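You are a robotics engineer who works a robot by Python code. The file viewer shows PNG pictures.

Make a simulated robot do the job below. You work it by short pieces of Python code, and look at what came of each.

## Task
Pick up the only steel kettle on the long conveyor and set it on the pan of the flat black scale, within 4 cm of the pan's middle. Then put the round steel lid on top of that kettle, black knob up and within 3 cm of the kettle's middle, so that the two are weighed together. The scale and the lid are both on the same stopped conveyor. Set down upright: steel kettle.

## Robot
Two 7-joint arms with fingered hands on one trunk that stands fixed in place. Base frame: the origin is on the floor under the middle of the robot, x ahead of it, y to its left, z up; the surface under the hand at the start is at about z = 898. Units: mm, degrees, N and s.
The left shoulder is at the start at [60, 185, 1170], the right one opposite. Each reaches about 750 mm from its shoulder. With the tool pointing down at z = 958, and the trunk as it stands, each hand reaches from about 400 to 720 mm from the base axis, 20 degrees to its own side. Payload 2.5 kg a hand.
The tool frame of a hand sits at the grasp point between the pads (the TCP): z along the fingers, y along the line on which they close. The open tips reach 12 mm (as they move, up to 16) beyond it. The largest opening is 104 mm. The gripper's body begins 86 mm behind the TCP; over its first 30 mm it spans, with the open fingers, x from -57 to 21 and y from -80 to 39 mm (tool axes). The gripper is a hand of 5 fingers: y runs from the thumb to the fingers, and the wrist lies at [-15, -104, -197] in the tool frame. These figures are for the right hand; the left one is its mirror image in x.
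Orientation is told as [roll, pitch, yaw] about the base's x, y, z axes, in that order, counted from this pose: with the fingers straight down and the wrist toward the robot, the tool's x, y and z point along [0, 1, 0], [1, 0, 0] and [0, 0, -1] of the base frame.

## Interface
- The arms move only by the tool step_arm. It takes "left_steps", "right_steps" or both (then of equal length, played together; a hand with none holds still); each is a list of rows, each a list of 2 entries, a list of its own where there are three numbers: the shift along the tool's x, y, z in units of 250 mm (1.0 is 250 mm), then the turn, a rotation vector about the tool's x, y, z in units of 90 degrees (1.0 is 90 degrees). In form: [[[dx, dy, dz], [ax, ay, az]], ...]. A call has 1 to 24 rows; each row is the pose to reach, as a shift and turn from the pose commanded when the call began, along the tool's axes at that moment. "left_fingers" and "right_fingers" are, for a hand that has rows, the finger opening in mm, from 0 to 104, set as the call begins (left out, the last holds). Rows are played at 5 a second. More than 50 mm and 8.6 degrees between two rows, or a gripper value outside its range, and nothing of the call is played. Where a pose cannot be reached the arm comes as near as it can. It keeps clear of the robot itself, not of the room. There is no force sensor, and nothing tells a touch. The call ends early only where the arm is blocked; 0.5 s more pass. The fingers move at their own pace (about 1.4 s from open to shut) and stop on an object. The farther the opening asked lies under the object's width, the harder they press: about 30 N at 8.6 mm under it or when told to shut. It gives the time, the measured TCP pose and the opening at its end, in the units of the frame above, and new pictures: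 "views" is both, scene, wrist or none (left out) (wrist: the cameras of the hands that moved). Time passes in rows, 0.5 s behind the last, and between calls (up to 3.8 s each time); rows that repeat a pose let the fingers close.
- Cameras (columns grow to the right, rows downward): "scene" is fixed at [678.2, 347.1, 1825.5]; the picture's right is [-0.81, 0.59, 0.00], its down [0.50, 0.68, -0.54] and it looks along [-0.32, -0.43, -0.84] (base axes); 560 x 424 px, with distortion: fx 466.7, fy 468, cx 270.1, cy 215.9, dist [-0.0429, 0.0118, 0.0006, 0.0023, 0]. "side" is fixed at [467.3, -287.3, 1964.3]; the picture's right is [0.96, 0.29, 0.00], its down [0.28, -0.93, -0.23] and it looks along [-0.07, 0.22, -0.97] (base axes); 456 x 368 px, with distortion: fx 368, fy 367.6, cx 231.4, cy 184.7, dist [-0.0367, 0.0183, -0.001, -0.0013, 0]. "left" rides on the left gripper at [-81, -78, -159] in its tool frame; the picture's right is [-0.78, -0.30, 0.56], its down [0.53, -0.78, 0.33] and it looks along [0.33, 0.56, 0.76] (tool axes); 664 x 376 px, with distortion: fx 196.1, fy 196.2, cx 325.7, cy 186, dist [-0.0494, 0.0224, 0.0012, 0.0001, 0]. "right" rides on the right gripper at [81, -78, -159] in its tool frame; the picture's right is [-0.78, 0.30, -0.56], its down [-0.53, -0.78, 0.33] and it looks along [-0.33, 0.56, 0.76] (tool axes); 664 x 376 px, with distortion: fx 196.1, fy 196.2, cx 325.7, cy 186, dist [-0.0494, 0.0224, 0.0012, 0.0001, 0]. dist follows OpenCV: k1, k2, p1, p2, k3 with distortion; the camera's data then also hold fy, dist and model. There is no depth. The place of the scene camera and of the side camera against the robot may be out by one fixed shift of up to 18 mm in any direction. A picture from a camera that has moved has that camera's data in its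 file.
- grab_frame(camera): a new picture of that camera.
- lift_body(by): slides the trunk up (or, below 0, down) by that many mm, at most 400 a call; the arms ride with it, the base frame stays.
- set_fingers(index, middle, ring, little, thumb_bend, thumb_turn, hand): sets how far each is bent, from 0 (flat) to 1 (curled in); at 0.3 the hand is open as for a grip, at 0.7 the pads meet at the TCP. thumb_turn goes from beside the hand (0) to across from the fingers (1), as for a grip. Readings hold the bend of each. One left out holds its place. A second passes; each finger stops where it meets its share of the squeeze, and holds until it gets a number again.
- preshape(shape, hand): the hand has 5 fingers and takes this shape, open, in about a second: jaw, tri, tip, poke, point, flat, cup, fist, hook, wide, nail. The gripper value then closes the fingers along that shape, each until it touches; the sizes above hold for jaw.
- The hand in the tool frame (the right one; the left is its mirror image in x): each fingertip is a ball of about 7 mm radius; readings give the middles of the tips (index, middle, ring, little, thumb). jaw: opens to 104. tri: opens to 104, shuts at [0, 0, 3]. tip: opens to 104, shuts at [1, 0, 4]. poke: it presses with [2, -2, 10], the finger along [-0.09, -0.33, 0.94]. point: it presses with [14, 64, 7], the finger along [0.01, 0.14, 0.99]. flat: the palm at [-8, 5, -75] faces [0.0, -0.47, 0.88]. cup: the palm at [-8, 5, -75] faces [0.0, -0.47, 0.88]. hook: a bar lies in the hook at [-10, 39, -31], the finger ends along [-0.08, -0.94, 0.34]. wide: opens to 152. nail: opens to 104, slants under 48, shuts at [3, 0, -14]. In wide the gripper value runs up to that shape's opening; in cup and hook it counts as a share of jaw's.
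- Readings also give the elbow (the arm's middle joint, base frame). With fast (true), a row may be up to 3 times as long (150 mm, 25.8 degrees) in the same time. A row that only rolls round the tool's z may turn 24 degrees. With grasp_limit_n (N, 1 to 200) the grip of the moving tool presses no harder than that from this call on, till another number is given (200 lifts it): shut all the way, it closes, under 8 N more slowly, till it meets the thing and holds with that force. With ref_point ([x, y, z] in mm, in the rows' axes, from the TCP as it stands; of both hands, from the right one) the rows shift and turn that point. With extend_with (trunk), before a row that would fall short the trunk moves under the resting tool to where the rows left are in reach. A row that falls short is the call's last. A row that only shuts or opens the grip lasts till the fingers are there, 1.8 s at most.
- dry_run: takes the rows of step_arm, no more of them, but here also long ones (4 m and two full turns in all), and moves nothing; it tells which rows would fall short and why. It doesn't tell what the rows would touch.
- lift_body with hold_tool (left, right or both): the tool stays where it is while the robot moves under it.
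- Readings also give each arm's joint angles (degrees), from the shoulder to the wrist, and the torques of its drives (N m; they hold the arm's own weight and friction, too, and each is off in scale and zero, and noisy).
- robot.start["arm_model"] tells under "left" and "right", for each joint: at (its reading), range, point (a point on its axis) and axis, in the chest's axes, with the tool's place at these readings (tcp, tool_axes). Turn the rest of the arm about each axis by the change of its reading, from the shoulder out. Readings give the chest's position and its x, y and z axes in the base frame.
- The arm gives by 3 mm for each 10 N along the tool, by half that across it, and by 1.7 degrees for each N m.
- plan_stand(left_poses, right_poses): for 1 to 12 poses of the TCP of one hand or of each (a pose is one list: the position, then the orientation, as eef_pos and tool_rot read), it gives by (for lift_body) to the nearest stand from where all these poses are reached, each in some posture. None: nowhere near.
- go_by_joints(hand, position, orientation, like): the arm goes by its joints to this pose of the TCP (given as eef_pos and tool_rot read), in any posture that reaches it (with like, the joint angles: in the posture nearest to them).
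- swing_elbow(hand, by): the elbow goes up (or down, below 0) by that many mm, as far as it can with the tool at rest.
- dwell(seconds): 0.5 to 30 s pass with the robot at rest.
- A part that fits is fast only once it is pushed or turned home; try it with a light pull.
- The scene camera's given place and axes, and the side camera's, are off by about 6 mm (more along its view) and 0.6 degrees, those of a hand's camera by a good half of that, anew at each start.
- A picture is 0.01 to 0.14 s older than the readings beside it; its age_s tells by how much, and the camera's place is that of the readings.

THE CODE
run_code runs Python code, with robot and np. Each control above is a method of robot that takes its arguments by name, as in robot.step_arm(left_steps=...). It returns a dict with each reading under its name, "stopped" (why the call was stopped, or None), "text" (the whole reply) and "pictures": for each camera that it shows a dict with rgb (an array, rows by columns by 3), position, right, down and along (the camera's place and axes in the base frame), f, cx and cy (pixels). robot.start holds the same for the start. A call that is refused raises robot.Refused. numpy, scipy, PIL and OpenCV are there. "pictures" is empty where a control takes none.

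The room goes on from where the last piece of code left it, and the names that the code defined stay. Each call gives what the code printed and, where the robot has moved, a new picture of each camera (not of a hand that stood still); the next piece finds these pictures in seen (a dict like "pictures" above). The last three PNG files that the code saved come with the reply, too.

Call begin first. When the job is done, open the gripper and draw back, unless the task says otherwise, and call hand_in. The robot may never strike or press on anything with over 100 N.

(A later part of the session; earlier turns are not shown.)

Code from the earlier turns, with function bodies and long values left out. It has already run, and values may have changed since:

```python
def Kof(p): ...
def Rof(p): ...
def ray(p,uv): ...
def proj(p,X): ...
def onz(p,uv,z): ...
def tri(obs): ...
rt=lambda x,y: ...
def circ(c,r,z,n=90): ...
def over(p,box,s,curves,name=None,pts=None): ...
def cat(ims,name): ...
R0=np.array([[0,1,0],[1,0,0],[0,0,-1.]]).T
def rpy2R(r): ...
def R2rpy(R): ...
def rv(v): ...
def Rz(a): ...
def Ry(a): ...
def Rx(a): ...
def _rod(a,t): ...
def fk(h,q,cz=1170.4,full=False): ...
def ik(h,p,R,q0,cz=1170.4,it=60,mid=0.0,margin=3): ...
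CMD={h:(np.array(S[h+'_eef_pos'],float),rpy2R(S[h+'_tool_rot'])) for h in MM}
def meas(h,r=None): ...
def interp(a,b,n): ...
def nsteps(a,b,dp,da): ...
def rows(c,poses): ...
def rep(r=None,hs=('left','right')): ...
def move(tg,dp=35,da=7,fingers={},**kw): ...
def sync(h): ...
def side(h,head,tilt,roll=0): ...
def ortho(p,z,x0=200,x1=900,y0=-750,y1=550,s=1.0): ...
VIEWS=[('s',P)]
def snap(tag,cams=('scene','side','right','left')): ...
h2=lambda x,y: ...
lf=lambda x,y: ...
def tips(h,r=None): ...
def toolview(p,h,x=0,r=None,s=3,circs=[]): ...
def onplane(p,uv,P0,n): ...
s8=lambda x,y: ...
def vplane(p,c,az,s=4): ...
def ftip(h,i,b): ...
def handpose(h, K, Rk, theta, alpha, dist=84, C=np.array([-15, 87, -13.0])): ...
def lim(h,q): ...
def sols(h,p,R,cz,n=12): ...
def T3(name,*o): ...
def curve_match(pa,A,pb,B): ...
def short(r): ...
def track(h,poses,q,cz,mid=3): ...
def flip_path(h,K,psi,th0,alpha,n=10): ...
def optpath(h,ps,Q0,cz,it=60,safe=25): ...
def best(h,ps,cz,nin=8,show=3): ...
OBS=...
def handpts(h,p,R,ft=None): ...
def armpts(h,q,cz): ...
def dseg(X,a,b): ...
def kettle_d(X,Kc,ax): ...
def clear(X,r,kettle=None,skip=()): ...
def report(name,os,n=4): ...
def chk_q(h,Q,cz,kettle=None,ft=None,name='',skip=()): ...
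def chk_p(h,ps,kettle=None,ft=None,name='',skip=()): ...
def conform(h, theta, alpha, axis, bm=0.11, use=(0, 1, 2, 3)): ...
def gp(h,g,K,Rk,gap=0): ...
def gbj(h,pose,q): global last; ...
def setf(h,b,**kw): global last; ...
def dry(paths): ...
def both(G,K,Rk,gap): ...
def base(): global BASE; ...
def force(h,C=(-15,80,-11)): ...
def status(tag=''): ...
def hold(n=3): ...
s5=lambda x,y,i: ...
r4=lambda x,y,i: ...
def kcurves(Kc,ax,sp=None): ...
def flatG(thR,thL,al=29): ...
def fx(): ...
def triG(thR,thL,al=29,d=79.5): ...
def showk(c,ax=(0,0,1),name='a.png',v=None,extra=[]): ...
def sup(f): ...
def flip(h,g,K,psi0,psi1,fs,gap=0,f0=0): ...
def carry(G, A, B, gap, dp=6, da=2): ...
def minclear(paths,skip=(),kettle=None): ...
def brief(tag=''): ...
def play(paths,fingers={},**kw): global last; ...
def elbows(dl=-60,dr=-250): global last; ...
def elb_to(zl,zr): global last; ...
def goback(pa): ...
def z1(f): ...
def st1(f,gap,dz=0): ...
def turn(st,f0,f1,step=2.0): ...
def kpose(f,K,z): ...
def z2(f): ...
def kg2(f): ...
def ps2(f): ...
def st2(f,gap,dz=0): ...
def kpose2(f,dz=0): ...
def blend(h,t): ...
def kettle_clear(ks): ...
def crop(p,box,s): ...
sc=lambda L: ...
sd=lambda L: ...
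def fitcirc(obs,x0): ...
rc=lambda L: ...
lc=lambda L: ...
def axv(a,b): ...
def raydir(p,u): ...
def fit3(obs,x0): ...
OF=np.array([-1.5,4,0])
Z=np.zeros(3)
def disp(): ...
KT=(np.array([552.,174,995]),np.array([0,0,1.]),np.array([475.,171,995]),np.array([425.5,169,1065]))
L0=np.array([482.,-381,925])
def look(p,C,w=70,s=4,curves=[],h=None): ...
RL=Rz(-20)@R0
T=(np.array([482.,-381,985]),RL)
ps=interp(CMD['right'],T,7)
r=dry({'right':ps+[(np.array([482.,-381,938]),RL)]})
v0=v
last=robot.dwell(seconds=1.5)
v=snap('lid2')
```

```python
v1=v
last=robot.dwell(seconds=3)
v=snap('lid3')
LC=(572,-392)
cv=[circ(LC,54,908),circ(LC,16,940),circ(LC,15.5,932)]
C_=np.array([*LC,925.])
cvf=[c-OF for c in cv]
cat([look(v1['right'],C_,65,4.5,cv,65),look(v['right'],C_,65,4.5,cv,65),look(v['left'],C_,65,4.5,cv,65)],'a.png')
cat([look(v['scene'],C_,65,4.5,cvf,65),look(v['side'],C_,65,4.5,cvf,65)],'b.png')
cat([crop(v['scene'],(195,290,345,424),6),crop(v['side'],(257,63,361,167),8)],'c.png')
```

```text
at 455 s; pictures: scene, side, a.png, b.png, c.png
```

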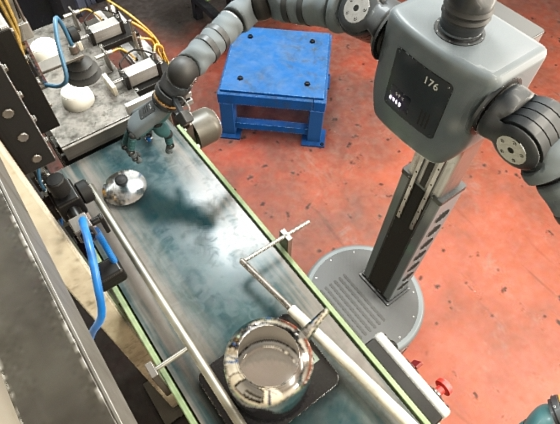

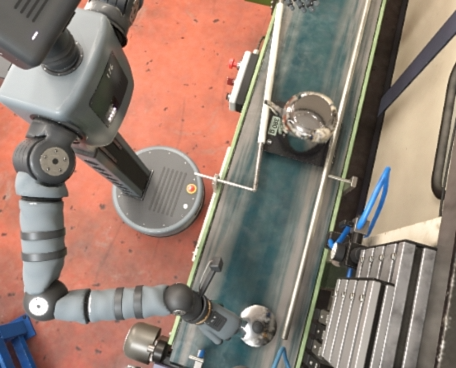

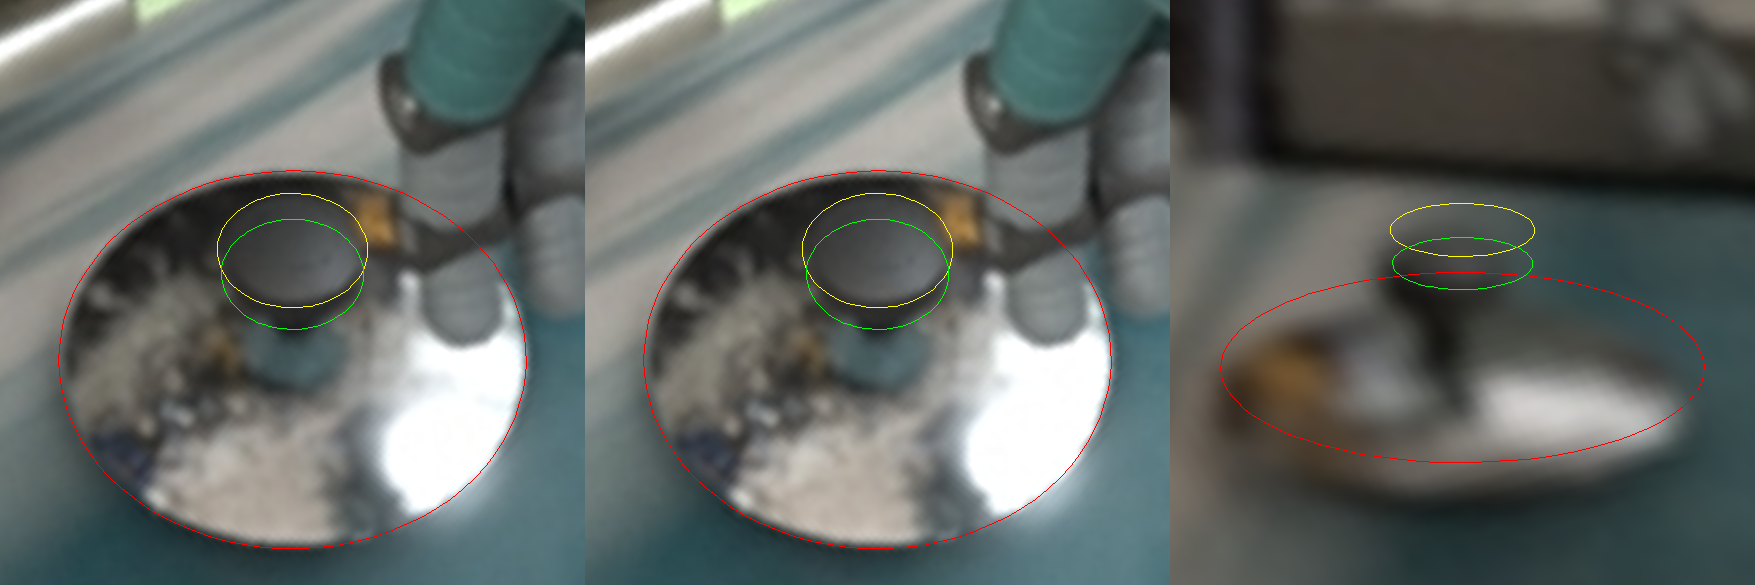

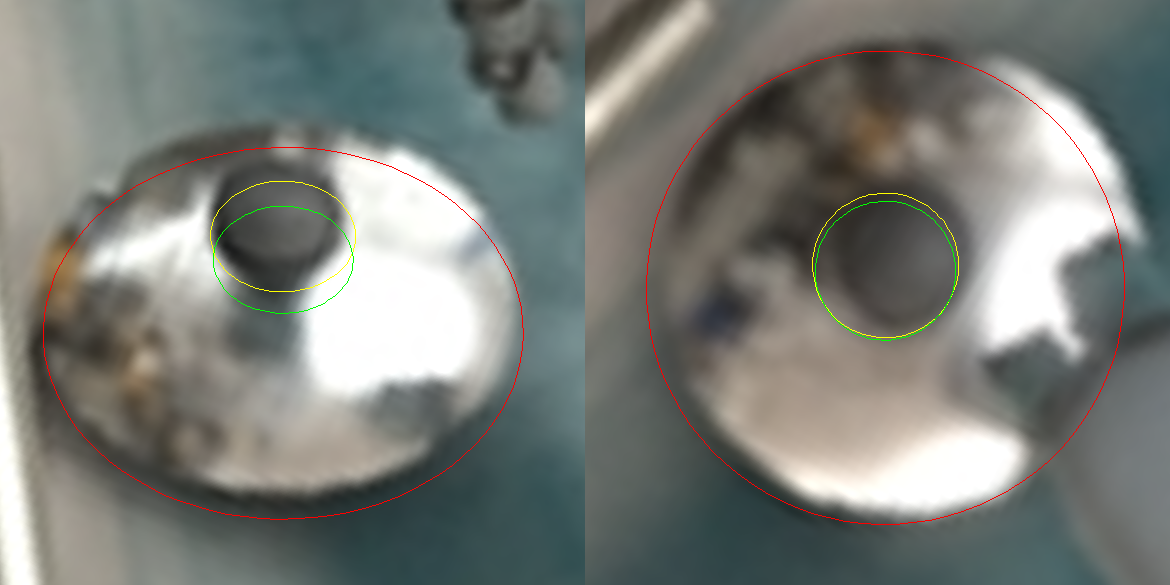

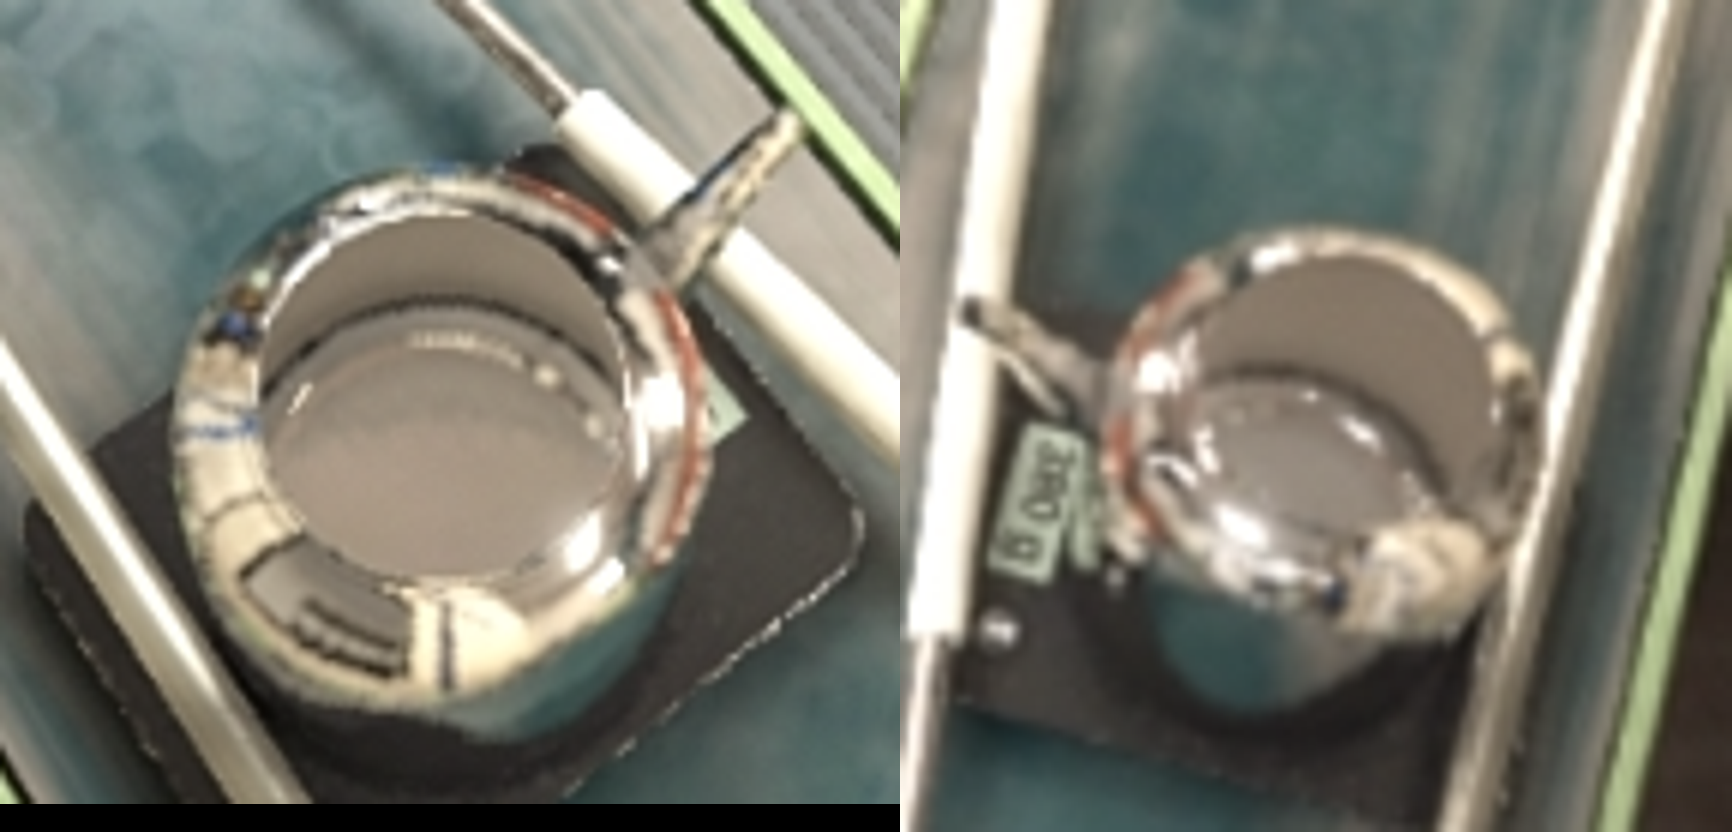

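```python
OBS['lid']=((*LC,905),(*LC,935),18);OBS['lidring']=((*LC,862),(*LC,862),66)
for yaw in (-20,-35,-45):
    print(yaw);minclear({'right':[(np.array([*LC,z]),Rz(yaw)@R0) for z in (985,960,938)]},skip=('lid','lidring'))
RL=Rz(-40)@R0
T=(np.array([*LC,980.]),RL)
ps=interp(CMD['right'],T,6)
q=np.array(last['right_joint angles']);Q=track('right',ps+[(np.array([*LC,938.]),RL)],q,1283.,mid=0)[0];chk_q('right',Q,1283.,skip=('lid','lidring'))
r=dry({'right':ps+[(np.array([*LC,938.]),RL)]})
```

```text
-20
right [('farrail', 16), ('belt', 26), ('cup', 51), ('slide', 90)]
-35
right [('farrail', 19), ('belt', 26), ('cup', 56), ('reg', 90)]
-45
right [('farrail', 22), ('belt', 26), ('cup', 59), ('reg', 73)]
right [('farrail', 20), ('belt', 26), ('cup', 61), ('reg', 81)]
every row is in reach
right fingertips at the last pose, as now bent (base frame): [[603.0, -407.0, 933.0], [592.0, -422.0, 933.0], [550.0, -407.0, 992.0], [541.0, -415.0, 1000.0], [544.0, -369.0, 935.0]]
at 455 s; pictures: scene, side
```

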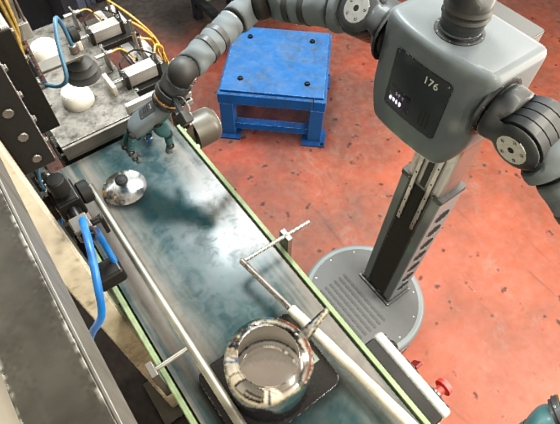

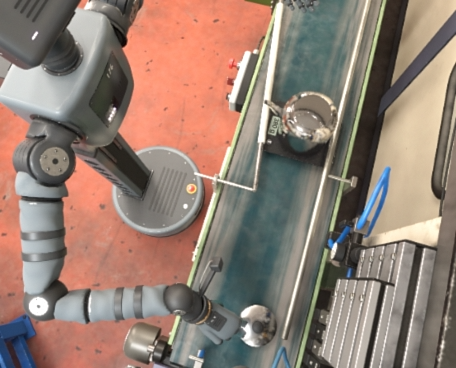

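```python
play({'right':ps+[T]});brief('above')
last=robot.dwell(seconds=1)
def lidview(tag,LC,dz=0):
    global v
    v=snap(tag);C_=np.array([*LC,925.+dz])
    cv=[circ(LC,54,908+dz),circ(LC,16,940+dz),circ(LC,15.5,932+dz)]
    p,R=meas('right');tp=np.array(last['right_fingertips'])[[0,1,4]]@R.T+p;print('tips',tp.round(1).tolist(),last['right_finger_gap'])
    cv+= [circ(t,7,t[2]) for t in tp]
    cat([look(v['right'],C_,65,4.5,cv,75),look(v['scene'],C_,65,4.5,[c-OF for c in cv],75),look(v['left'],C_,65,4.5,cv,75)],'a.png')
lidview('lid4',LC)
```

```text
above l e=[ 1.1 -0.4  0.4] q=[-12.  60.  40.  94.  94. -75.  72.] m=40 r e=[-1.5 -0.8 -0.8] q=[ 54.  47. -50.  69.  33. -70.  57.] m=45 456.9 1282.0
tips [[603.2, -408.3, 974.4], [591.8, -421.6, 975.3], [543.3, -369.2, 976.7]] 54.3
at 458 s; pictures: scene, right, side, a.png
```

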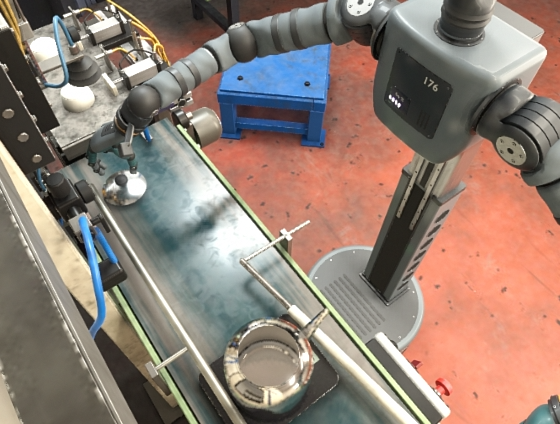

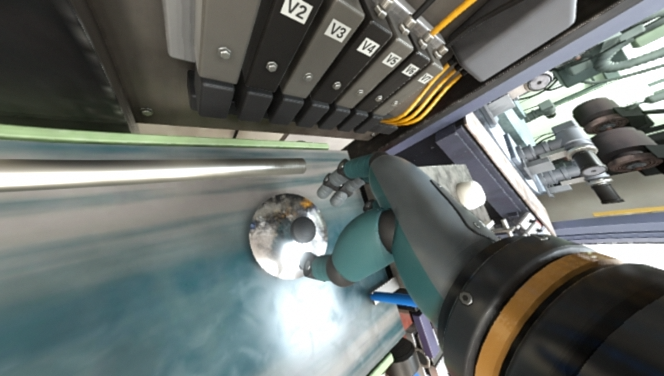

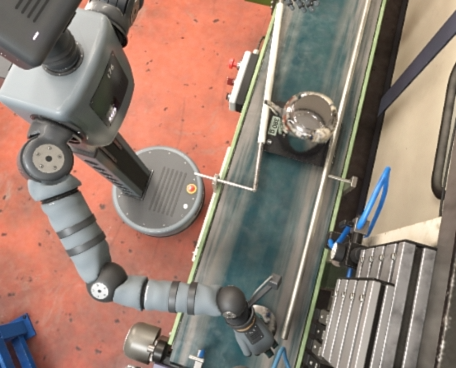

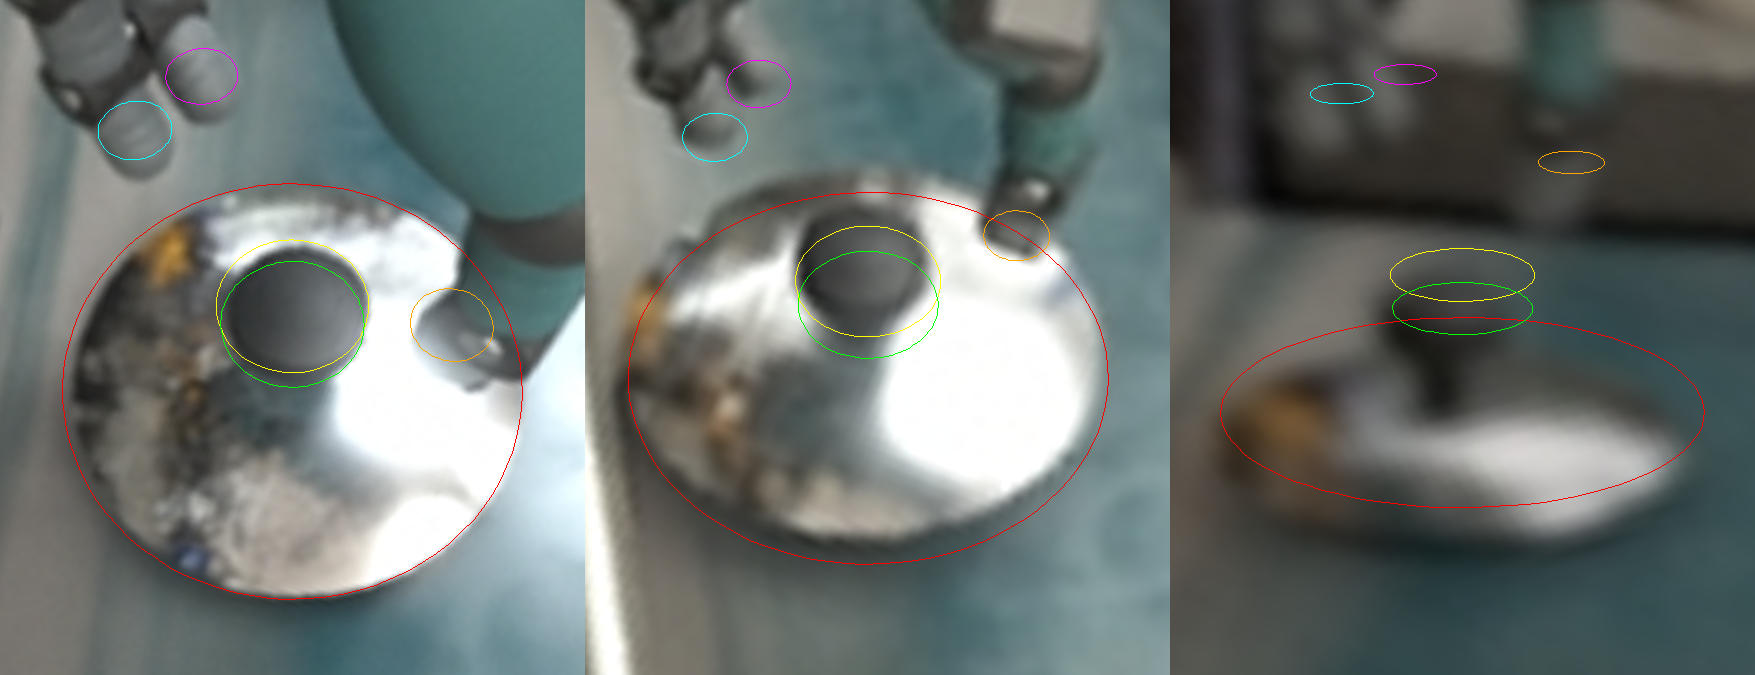

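```python
T=(np.array([572.5,-391.5,939.]),RL)
play({'right':interp(CMD['right'],T,6)+[T]});brief('at')
lidview('lid5',LC)
```

```text
at l e=[ 1.7 -0.1  0.4] q=[-12.  60.  40.  94.  94. -75.  72.] m=40 r e=[-2.2 -0.8 -0.1] q=[ 51.  44. -50.  63.  31. -64.  58.] m=51 459.3 1282.0
tips [[602.6, -408.1, 934.2], [591.2, -421.4, 935.1], [542.7, -369.0, 936.5]] 54.3
at 459 s; pictures: scene, right, side, a.png
```

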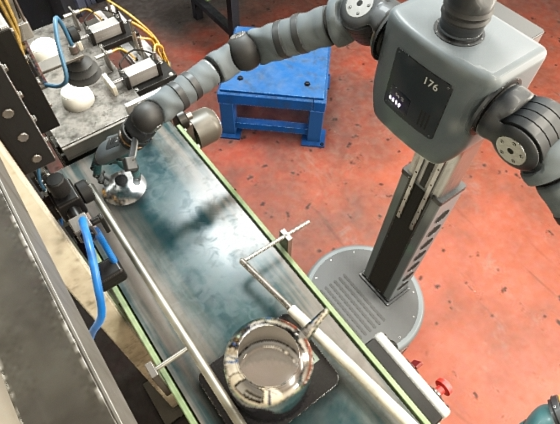

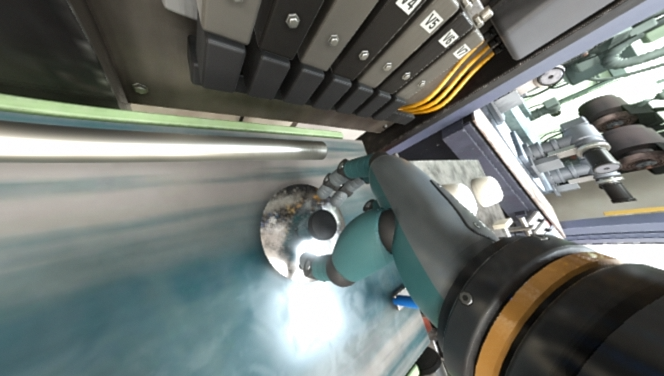

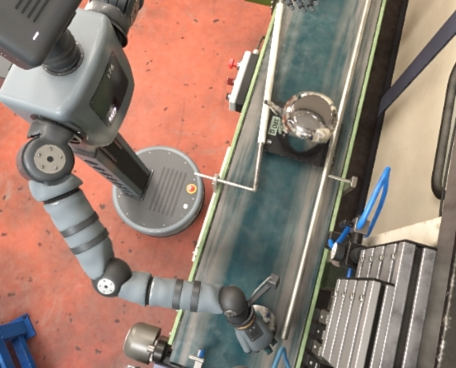

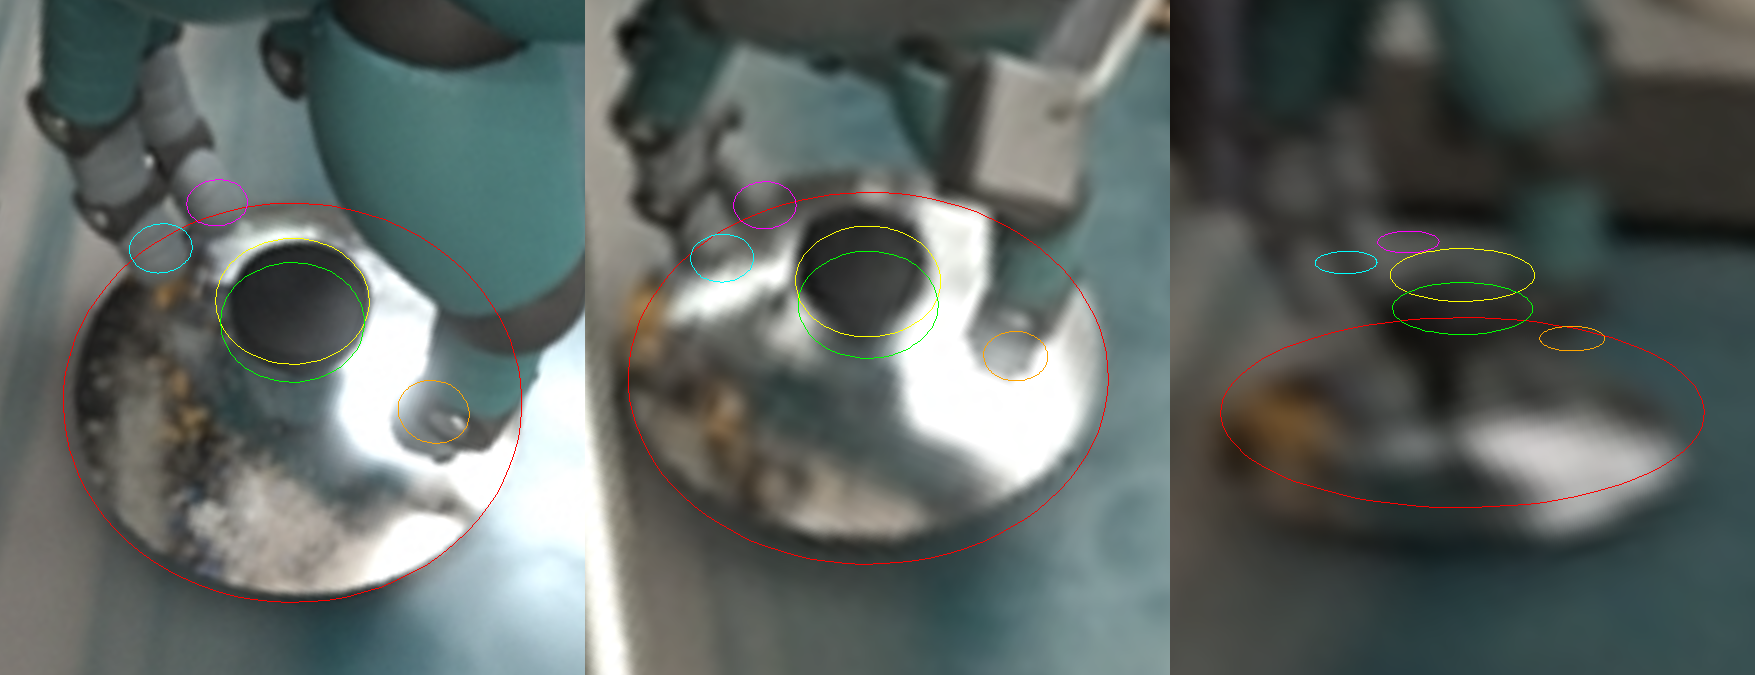

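```python
T=(np.array([573.,-391.,936.5]),RL)
play({'right':[T,T]});brief('at')
play({'right':[T]*2},fingers={'right':38})
print(last['right_finger_gap'])
play({'right':[T]*5},fingers={'right':0},grasp_limit_n=14)
print(last['right_finger_gap'],last['right_fingertips'],last['right_bend']);brief()
lidview('lid6',LC)
```

```text
at l e=[ 1.6 -0.1  0.3] q=[-12.  60.  40.  94.  94. -75.  72.] m=40 r e=[-1.1 -1.9  0.1] q=[ 51.  44. -50.  62.  31. -64.  58.] m=52 459.8 1282.0
37.8
18.1 [[8.7, 12.1, 3.1], [-9.4, 14.7, 3.1], [-23.6, -6.4, -63.6], [-36.2, -6.6, -68.8], [1.1, -13.9, 2.3]] [0.68, 0.65, 1.0, 1.0, 0.62, 1.0]
 l e=[ 1.6 -0.2  0.4] q=[-12.  60.  40.  94.  94. -75.  72.] m=40 r e=[-1.1 -1.5 -0.3] q=[ 51.  44. -50.  62.  31. -63.  58.] m=52 463.2 1282.0
tips [[586.7, -393.6, 933.0], [577.1, -409.2, 933.0], [562.0, -382.7, 934.0]] 18.1
at 463 s; pictures: scene, right, side, a.png
```

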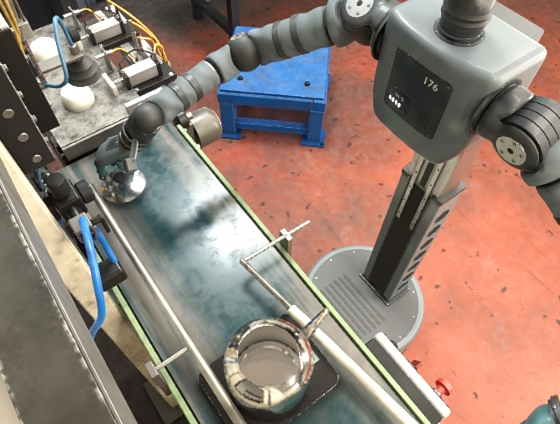

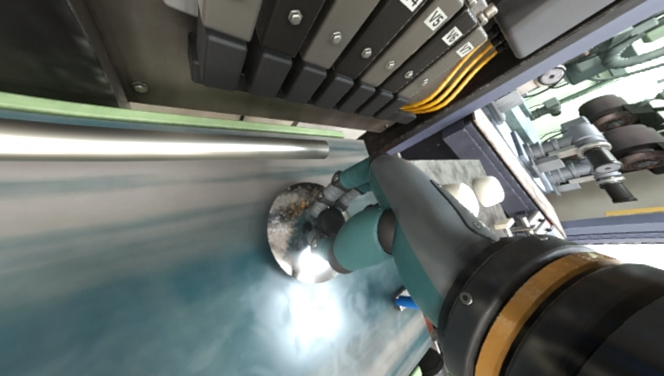

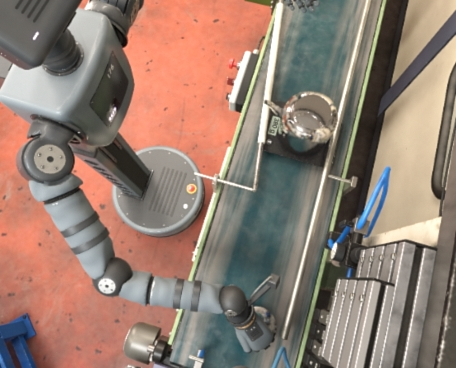

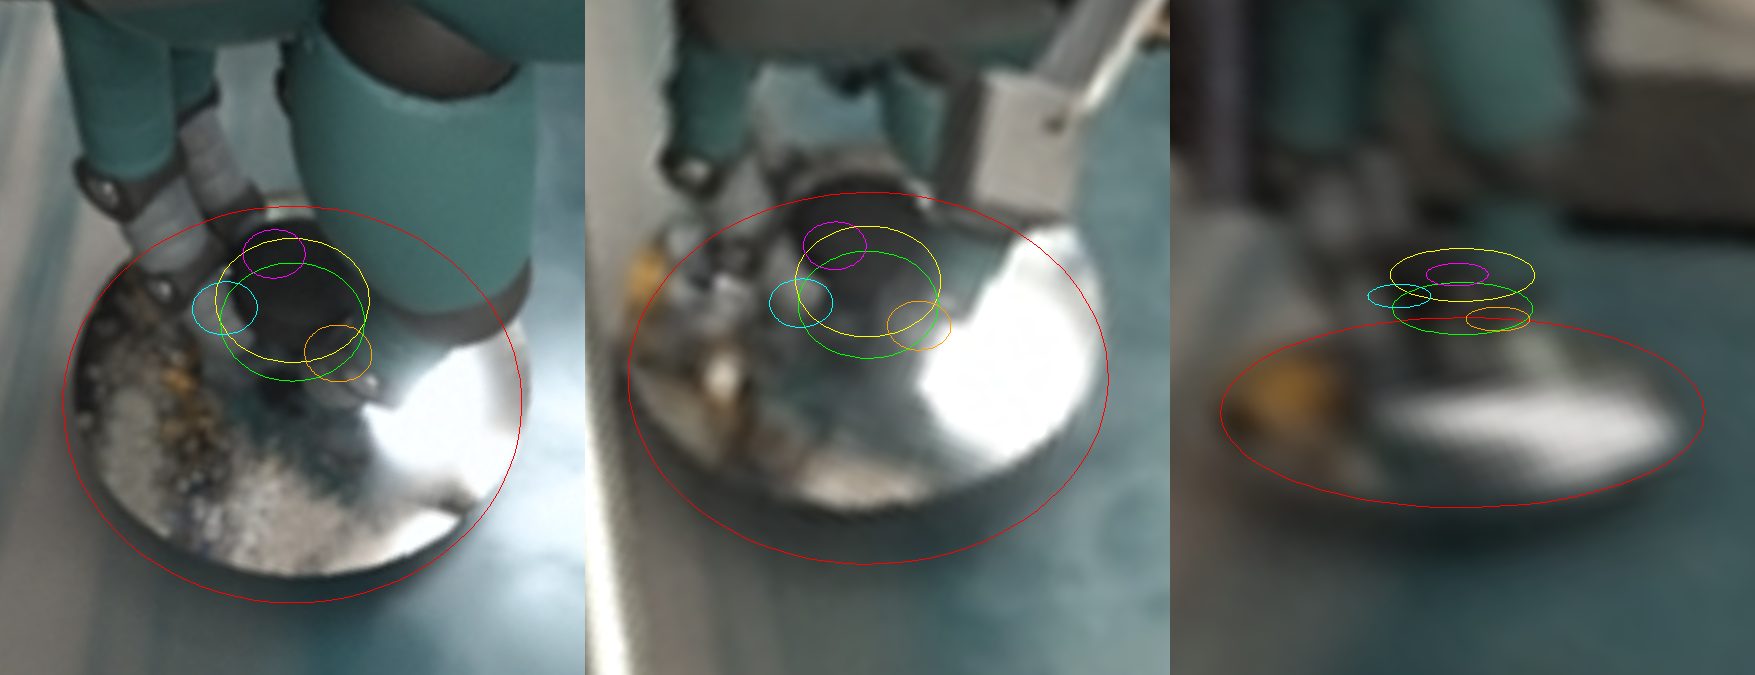

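```python
T1=(np.array([570.,-390,975]),RL);T2=(np.array([520.,-330,1030]),Rz(-25)@R0)
ps=interp(CMD['right'],T1,5)+interp(T1,T2,8)
minclear({'right':ps},skip=('lid','lidring'))
play({'right':ps+[T2]});brief('lift');print(last['right_finger_gap'],last['right_fingertips'])
p,R=meas('right')
lidview('lid7',tuple(p[:2]),p[2]-936.5+7)
```

```text
right [('farrail', 33), ('belt', 34), ('cup', 63), ('reg', 80)]
lift l e=[ 1.5 -0.2  0.4] q=[-12.  60.  40.  94.  94. -75.  72.] m=40 r e=[-0.9 -0.8  0. ] q=[ 50.  58. -48.  97.  41. -77.  55.] m=38 466.3 1282.9
14.2 [[8.7, 9.8, 3.0], [-9.2, 13.1, 3.4], [-25.1, -4.5, -64.2], [-36.5, -6.0, -70.1], [1.1, -13.9, 2.3]]
tips [[531.6, -327.0, 1026.9], [527.1, -344.7, 1026.6], [506.9, -324.0, 1027.8]] 14.2
at 466 s; pictures: scene, right, side, a.png
```

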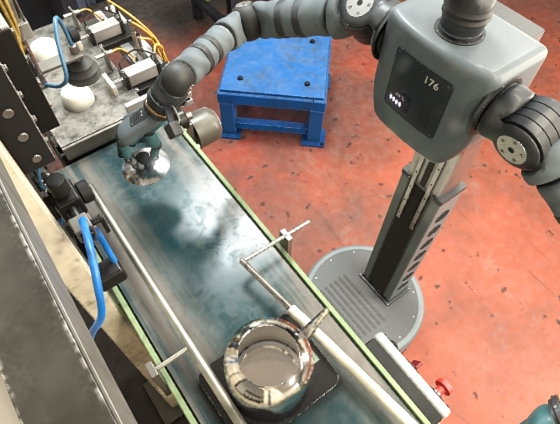

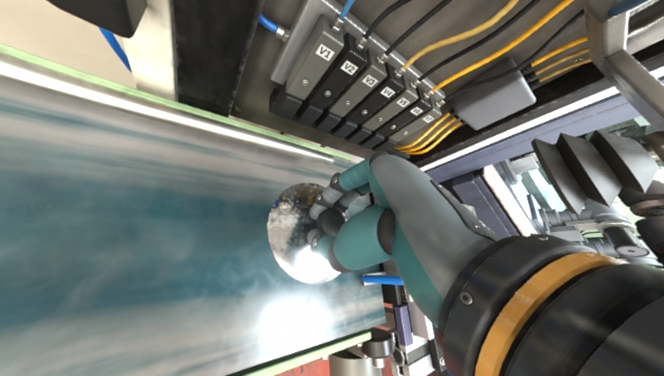

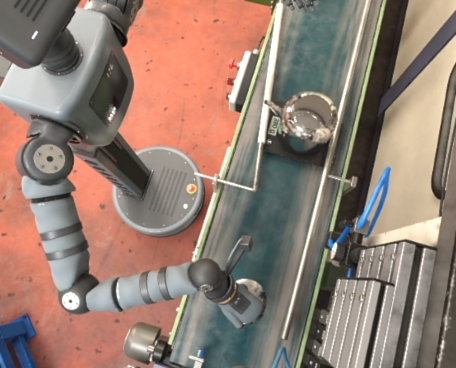

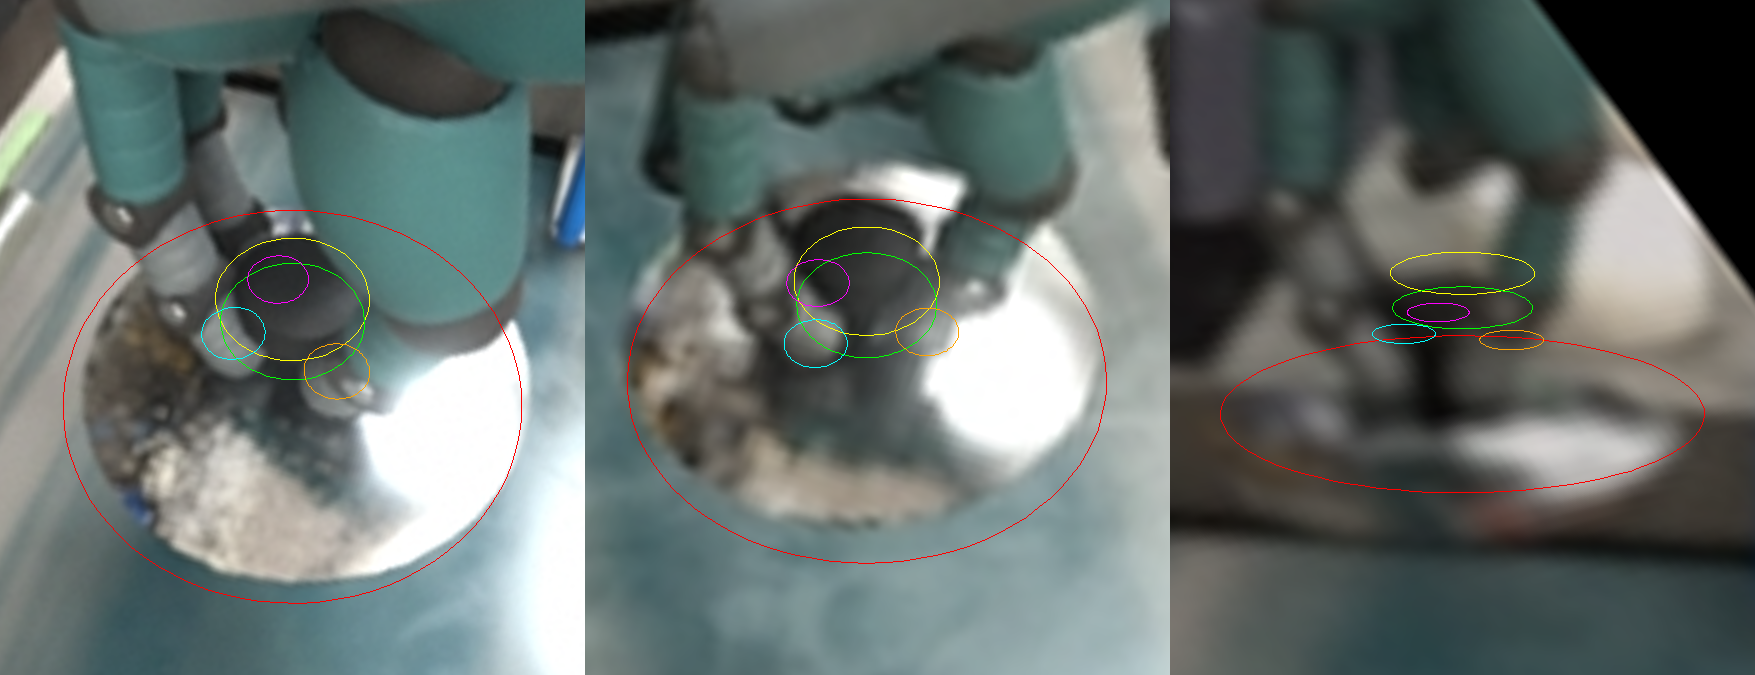

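```python
for k in ('lid','lidring'):OBS.pop(k,None)
T3=(np.array([500.,-150,1125]),Rz(5)@R0);T4=(np.array([552.,174,1135]),Rz(42)@R0);T5=(np.array([552.,174,1085]),Rz(42)@R0)
ps=interp(CMD['right'],T3,8)+interp(T3,T4,13)
minclear({'right':ps},kettle=KT)
r=dry({'right':ps+interp(T4,T5,2)})
q=np.array(last['right_joint angles']);Q=track('right',ps+[T5],q,1283.,mid=0)[0];chk_q('right',Q,1283.,kettle=KT);print(Q[-1].round(0))
X,rr=handpts('left',*CMD['left']);print(min((np.linalg.norm(X[:,None]-handpts('right',*p_)[0][None],axis=2)).min() for p_ in ps))
```

```text
right [('kettle', 51), ('reg', 86), ('nozzle', 89), ('hoseA', 90)]
every row is in reach
right fingertips at the last pose, as now bent (base frame): [[553.0, 187.0, 1082.0], [568.0, 176.0, 1082.0], [566.0, 152.0, 1150.0], [572.0, 142.0, 1155.0], [541.0, 165.0, 1083.0]]
right [('kettle', 3), ('reg', 86), ('spout', 87), ('nozzle', 89)]
[ 79. -16. -62.  40.  53. -64.   9.]
291.4925420461942
at 466 s; pictures: scene, side
```

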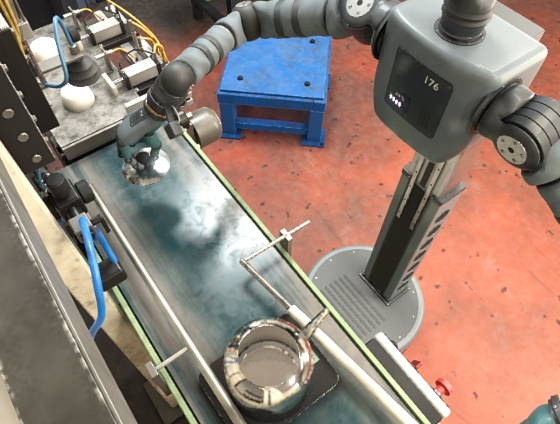

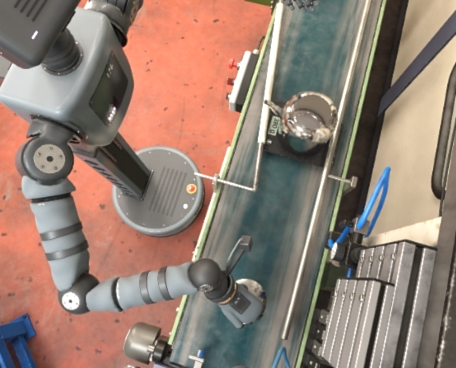

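```python
pa=interp(CMD['right'],T3,12)+interp(T3,T4,16)[:10]
play({'right':pa});brief('near');print(last['right_finger_gap'],last['right_fingertips'],CMD['right'][0])
v=snap('near')
KC=(552,174);ZR=1068
cv=[circ(KC,50,ZR)]
C_=np.array([*KC,ZR])
cat([look(v['right'],C_,90,3.3,cv),look(v['left'],C_,90,3.3,cv),look(v['scene'],C_,90,3.3,[c-OF for c in cv])],'b.png')
p,R=meas('right');dz=p[2]-936.5+7
cv=[circ(p,53,908+dz),circ(p,15,940+dz)];C_=p-[0,0,10]
cat([look(v['right'],C_,70,4.2,cv),look(v['left'],C_,70,4.2,cv),look(v['scene'],C_,70,4.2,[c-OF for c in cv])],'a.png')
```

```text
near l e=[1.6 0.  0.3] q=[-14.  61.  40.  94.  95. -74.  72.] m=41 r e=[-0.4  0.6 -0.2] q=[ 76.  10. -59.  82.  50. -84.  33.] m=31 471.3 1284.4
14.8 [[8.1, 7.6, 3.3], [-9.2, 13.1, 3.4], [-25.1, -4.5, -64.2], [-36.5, -6.0, -70.1], [0.0, -14.0, 1.9]] [ 532.5    52.5  1131.25]
at 471 s; pictures: scene, right, side, b.png, a.png
```

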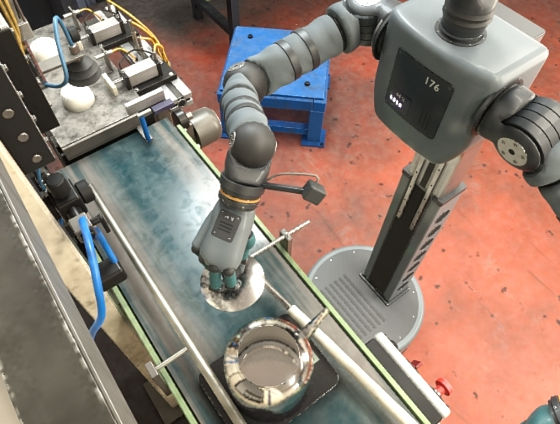

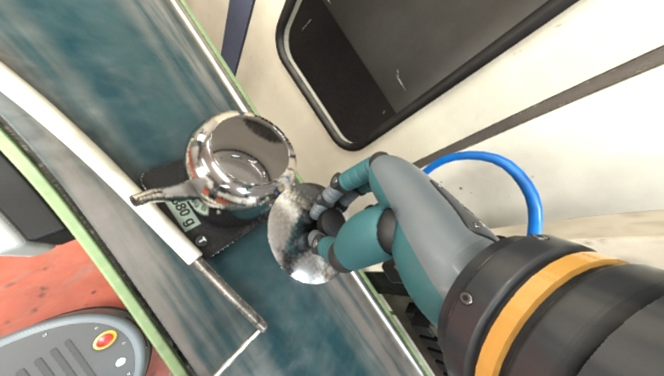

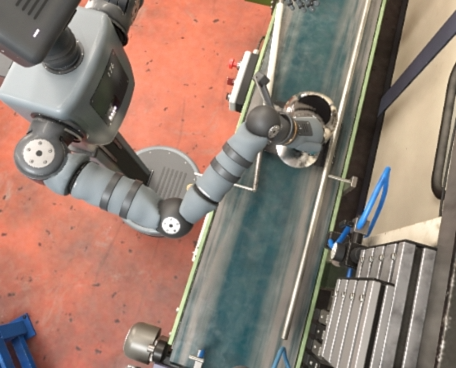

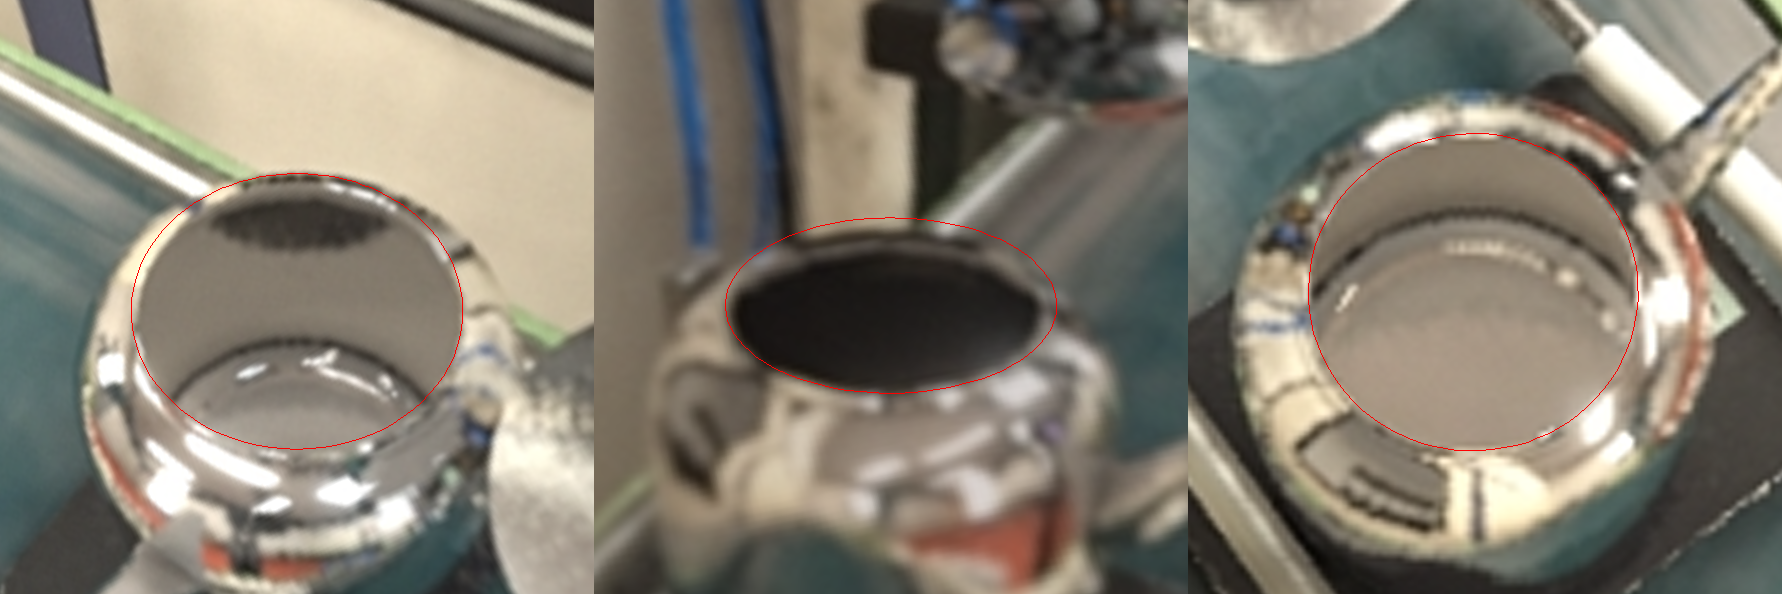

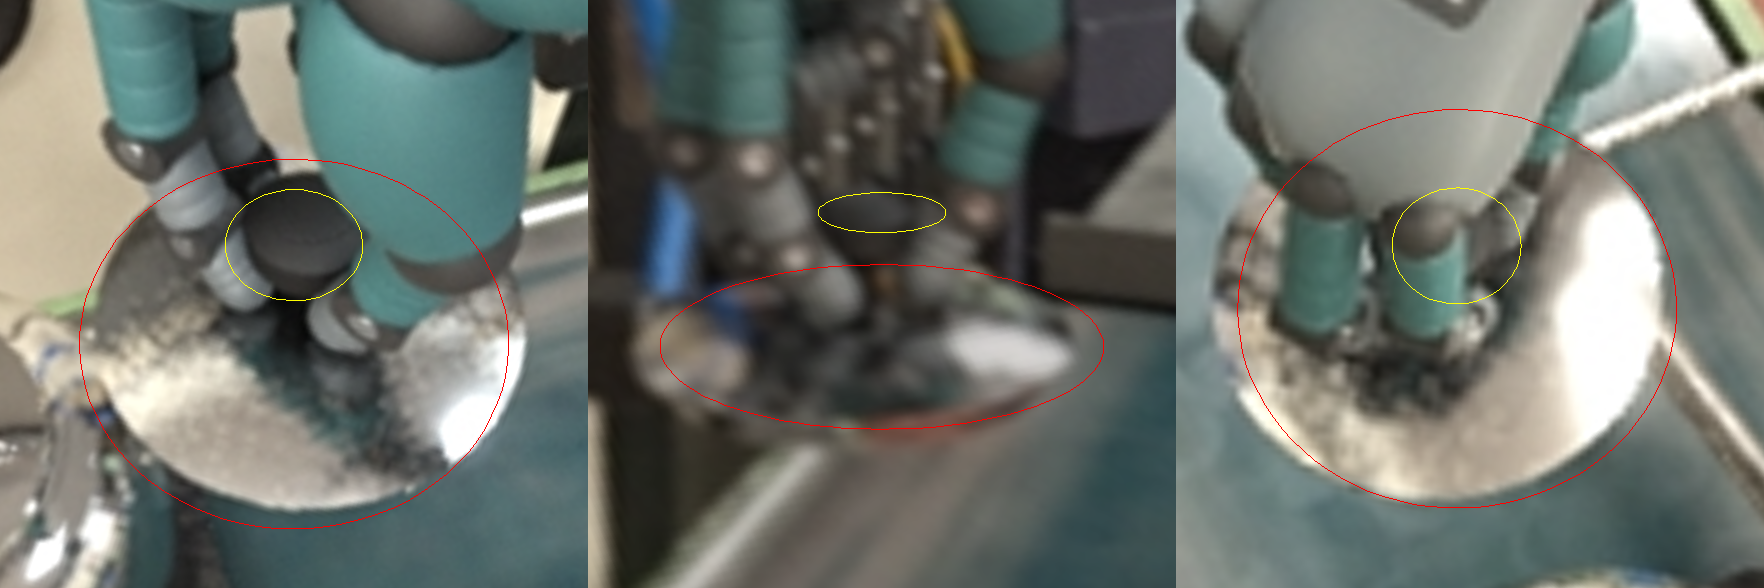

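```python
def unlook(p,C,w,s,L,off=0,h=None):
    h=h or w
    o=np.array(p['position']);z=np.array(C,float)-o;z/=np.linalg.norm(z);x=np.cross(z,[0,0,1.]);x/=np.linalg.norm(x);y=np.cross(z,x)
    L=np.array(L,float);W=np.array(C)+((L[:,0]-off)/s-w)[:,None]*x+(L[:,1]/s-h)[:,None]*y
    return proj(p,W)
Ck=np.array([552,174,1068.])
kR=unlook(v['right'],Ck,90,3.3,[(140,315),(160,245),(220,200),(300,187),(380,200),(440,245),(460,315),(440,385),(380,432),(300,448),(220,432),(160,385)])
kL=unlook(v['left'],Ck,90,3.3,[(733,315),(760,280),(820,258),(890,252),(960,260),(1015,282),(1040,315),(1015,358),(960,382),(890,392),(820,382),(760,355)],594)
kS=unlook(v['scene'],Ck,90,3.3,[(1313,295),(1335,215),(1395,157),(1472,138),(1555,160),(1613,215),(1635,295),(1612,378),(1555,432),(1472,452),(1392,430),(1335,375)],1188)
lR=unlook(v['right'],C_,70,4.2,[(95,325),(108,262),(140,218),(110,400),(160,455),(230,492),(320,510),(400,495),(470,445),(515,380),(523,310)])
lL=unlook(v['left'],C_,70,4.2,[(632,350),(660,400),(740,428),(830,435),(920,428),(1010,402),(1070,360),(1060,320),(1000,288)],588)
lS=unlook(v['scene'],C_,70,4.2,[(1213,290),(1228,215),(1255,172),(1228,365),(1275,435),(1350,483),(1440,497),(1530,478),(1605,428),(1650,355),(1662,280),(1643,205),(1600,150)],1176)
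p,R=meas('right');print('tcp',p)
for nm,(a,b,c),x0 in (('kettle',(kR,kL,kS),[552,174,1068,0,0,48]),('lid',(lR,lL,lS),[*(p-[0,0,22]),0,0,53])):
    for obs in ([(v['right'],a,Z),(v['left'],b,Z),(v['scene'],c,OF)],[(v['right'],a,Z),(v['scene'],c,OF)]):
        x,f=fit3(obs,x0);print(nm,x.round(1),np.abs(f).max().round(1),f.std().round(2), (R.T@(x[:3]-p)).round(1) if nm=='lid' else '')
```

```text
tcp [ 532.1   53.1 1131.1]
kettle [ 553.1  173.4 1061.6    3.    -6.5   49.3] 5.2 1.95 
kettle [ 552.2  173.9 1064.9    0.9    1.7   49.3] 1.4 0.64 
lid [ 536.9   47.9 1105.     2.9   -0.7   54.2] 5.1 2.5 [-7.   1.8 26. ]
lid [ 535.    48.1 1112.1    1.7    2.1   53.8] 1.4 0.54 [-5.8  0.2 19. ]
at 471 s; pictures: none, as the robot has not moved
```

```python
LO=np.array([-5.8,.2,19]);RP=Rz(42)@R0;KR=np.array([552.2,173.9,1065])
def tcp_for(h):return (KR+[0,0,h]-RP@LO,RP)
A=tcp_for(50);B=tcp_for(26);print(A[0],B[0])
ps=interp(CMD['right'],A,8)+interp(A,B,4)+[B]
play({'right':ps});brief('over');print(last['right_finger_gap'],last['right_fingertips'])
def pv(tag):
    global v,CV
    v=snap(tag);p,R=meas('right');lc_=p+R@LO;print('lid centre',lc_.round(1))
    cv=[circ(lc_,53.8,lc_[2]),circ(KR,49.3,KR[2])];CV=KR+[0,0,10]
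    cat([look(v['right'],CV,80,3.7,cv),look(v['left'],CV,80,3.7,cv),look(v['scene'],CV,80,3.7,[c-OF for c in cv])],'a.png')
    cat([look(v['right'],CV,80,3.7),look(v['left'],CV,80,3.7),look(v['scene'],CV,80,3.7)],'b.png')
pv('over')
```

```text
[ 548.17  178.08 1134.  ] [ 548.17  178.08 1110.  ]
over l e=[-0.1 -0.1 -1.7] q=[-14.  60.  40.  95.  94. -74.  72.] m=41 r e=[ 1.1  1.  -1.2] q=[ 88. -13. -79.  44.  71. -61.  16.] m=10 476.6 1285.8
14.1 [[9.3, 10.1, 2.7], [-8.8, 12.8, 4.0], [-25.1, -4.5, -64.2], [-36.5, -6.0, -70.1], [1.2, -14.1, 1.7]]
lid centre [ 553.3  174.9 1089.8]
at 477 s; pictures: scene, right, side, a.png, b.png
```

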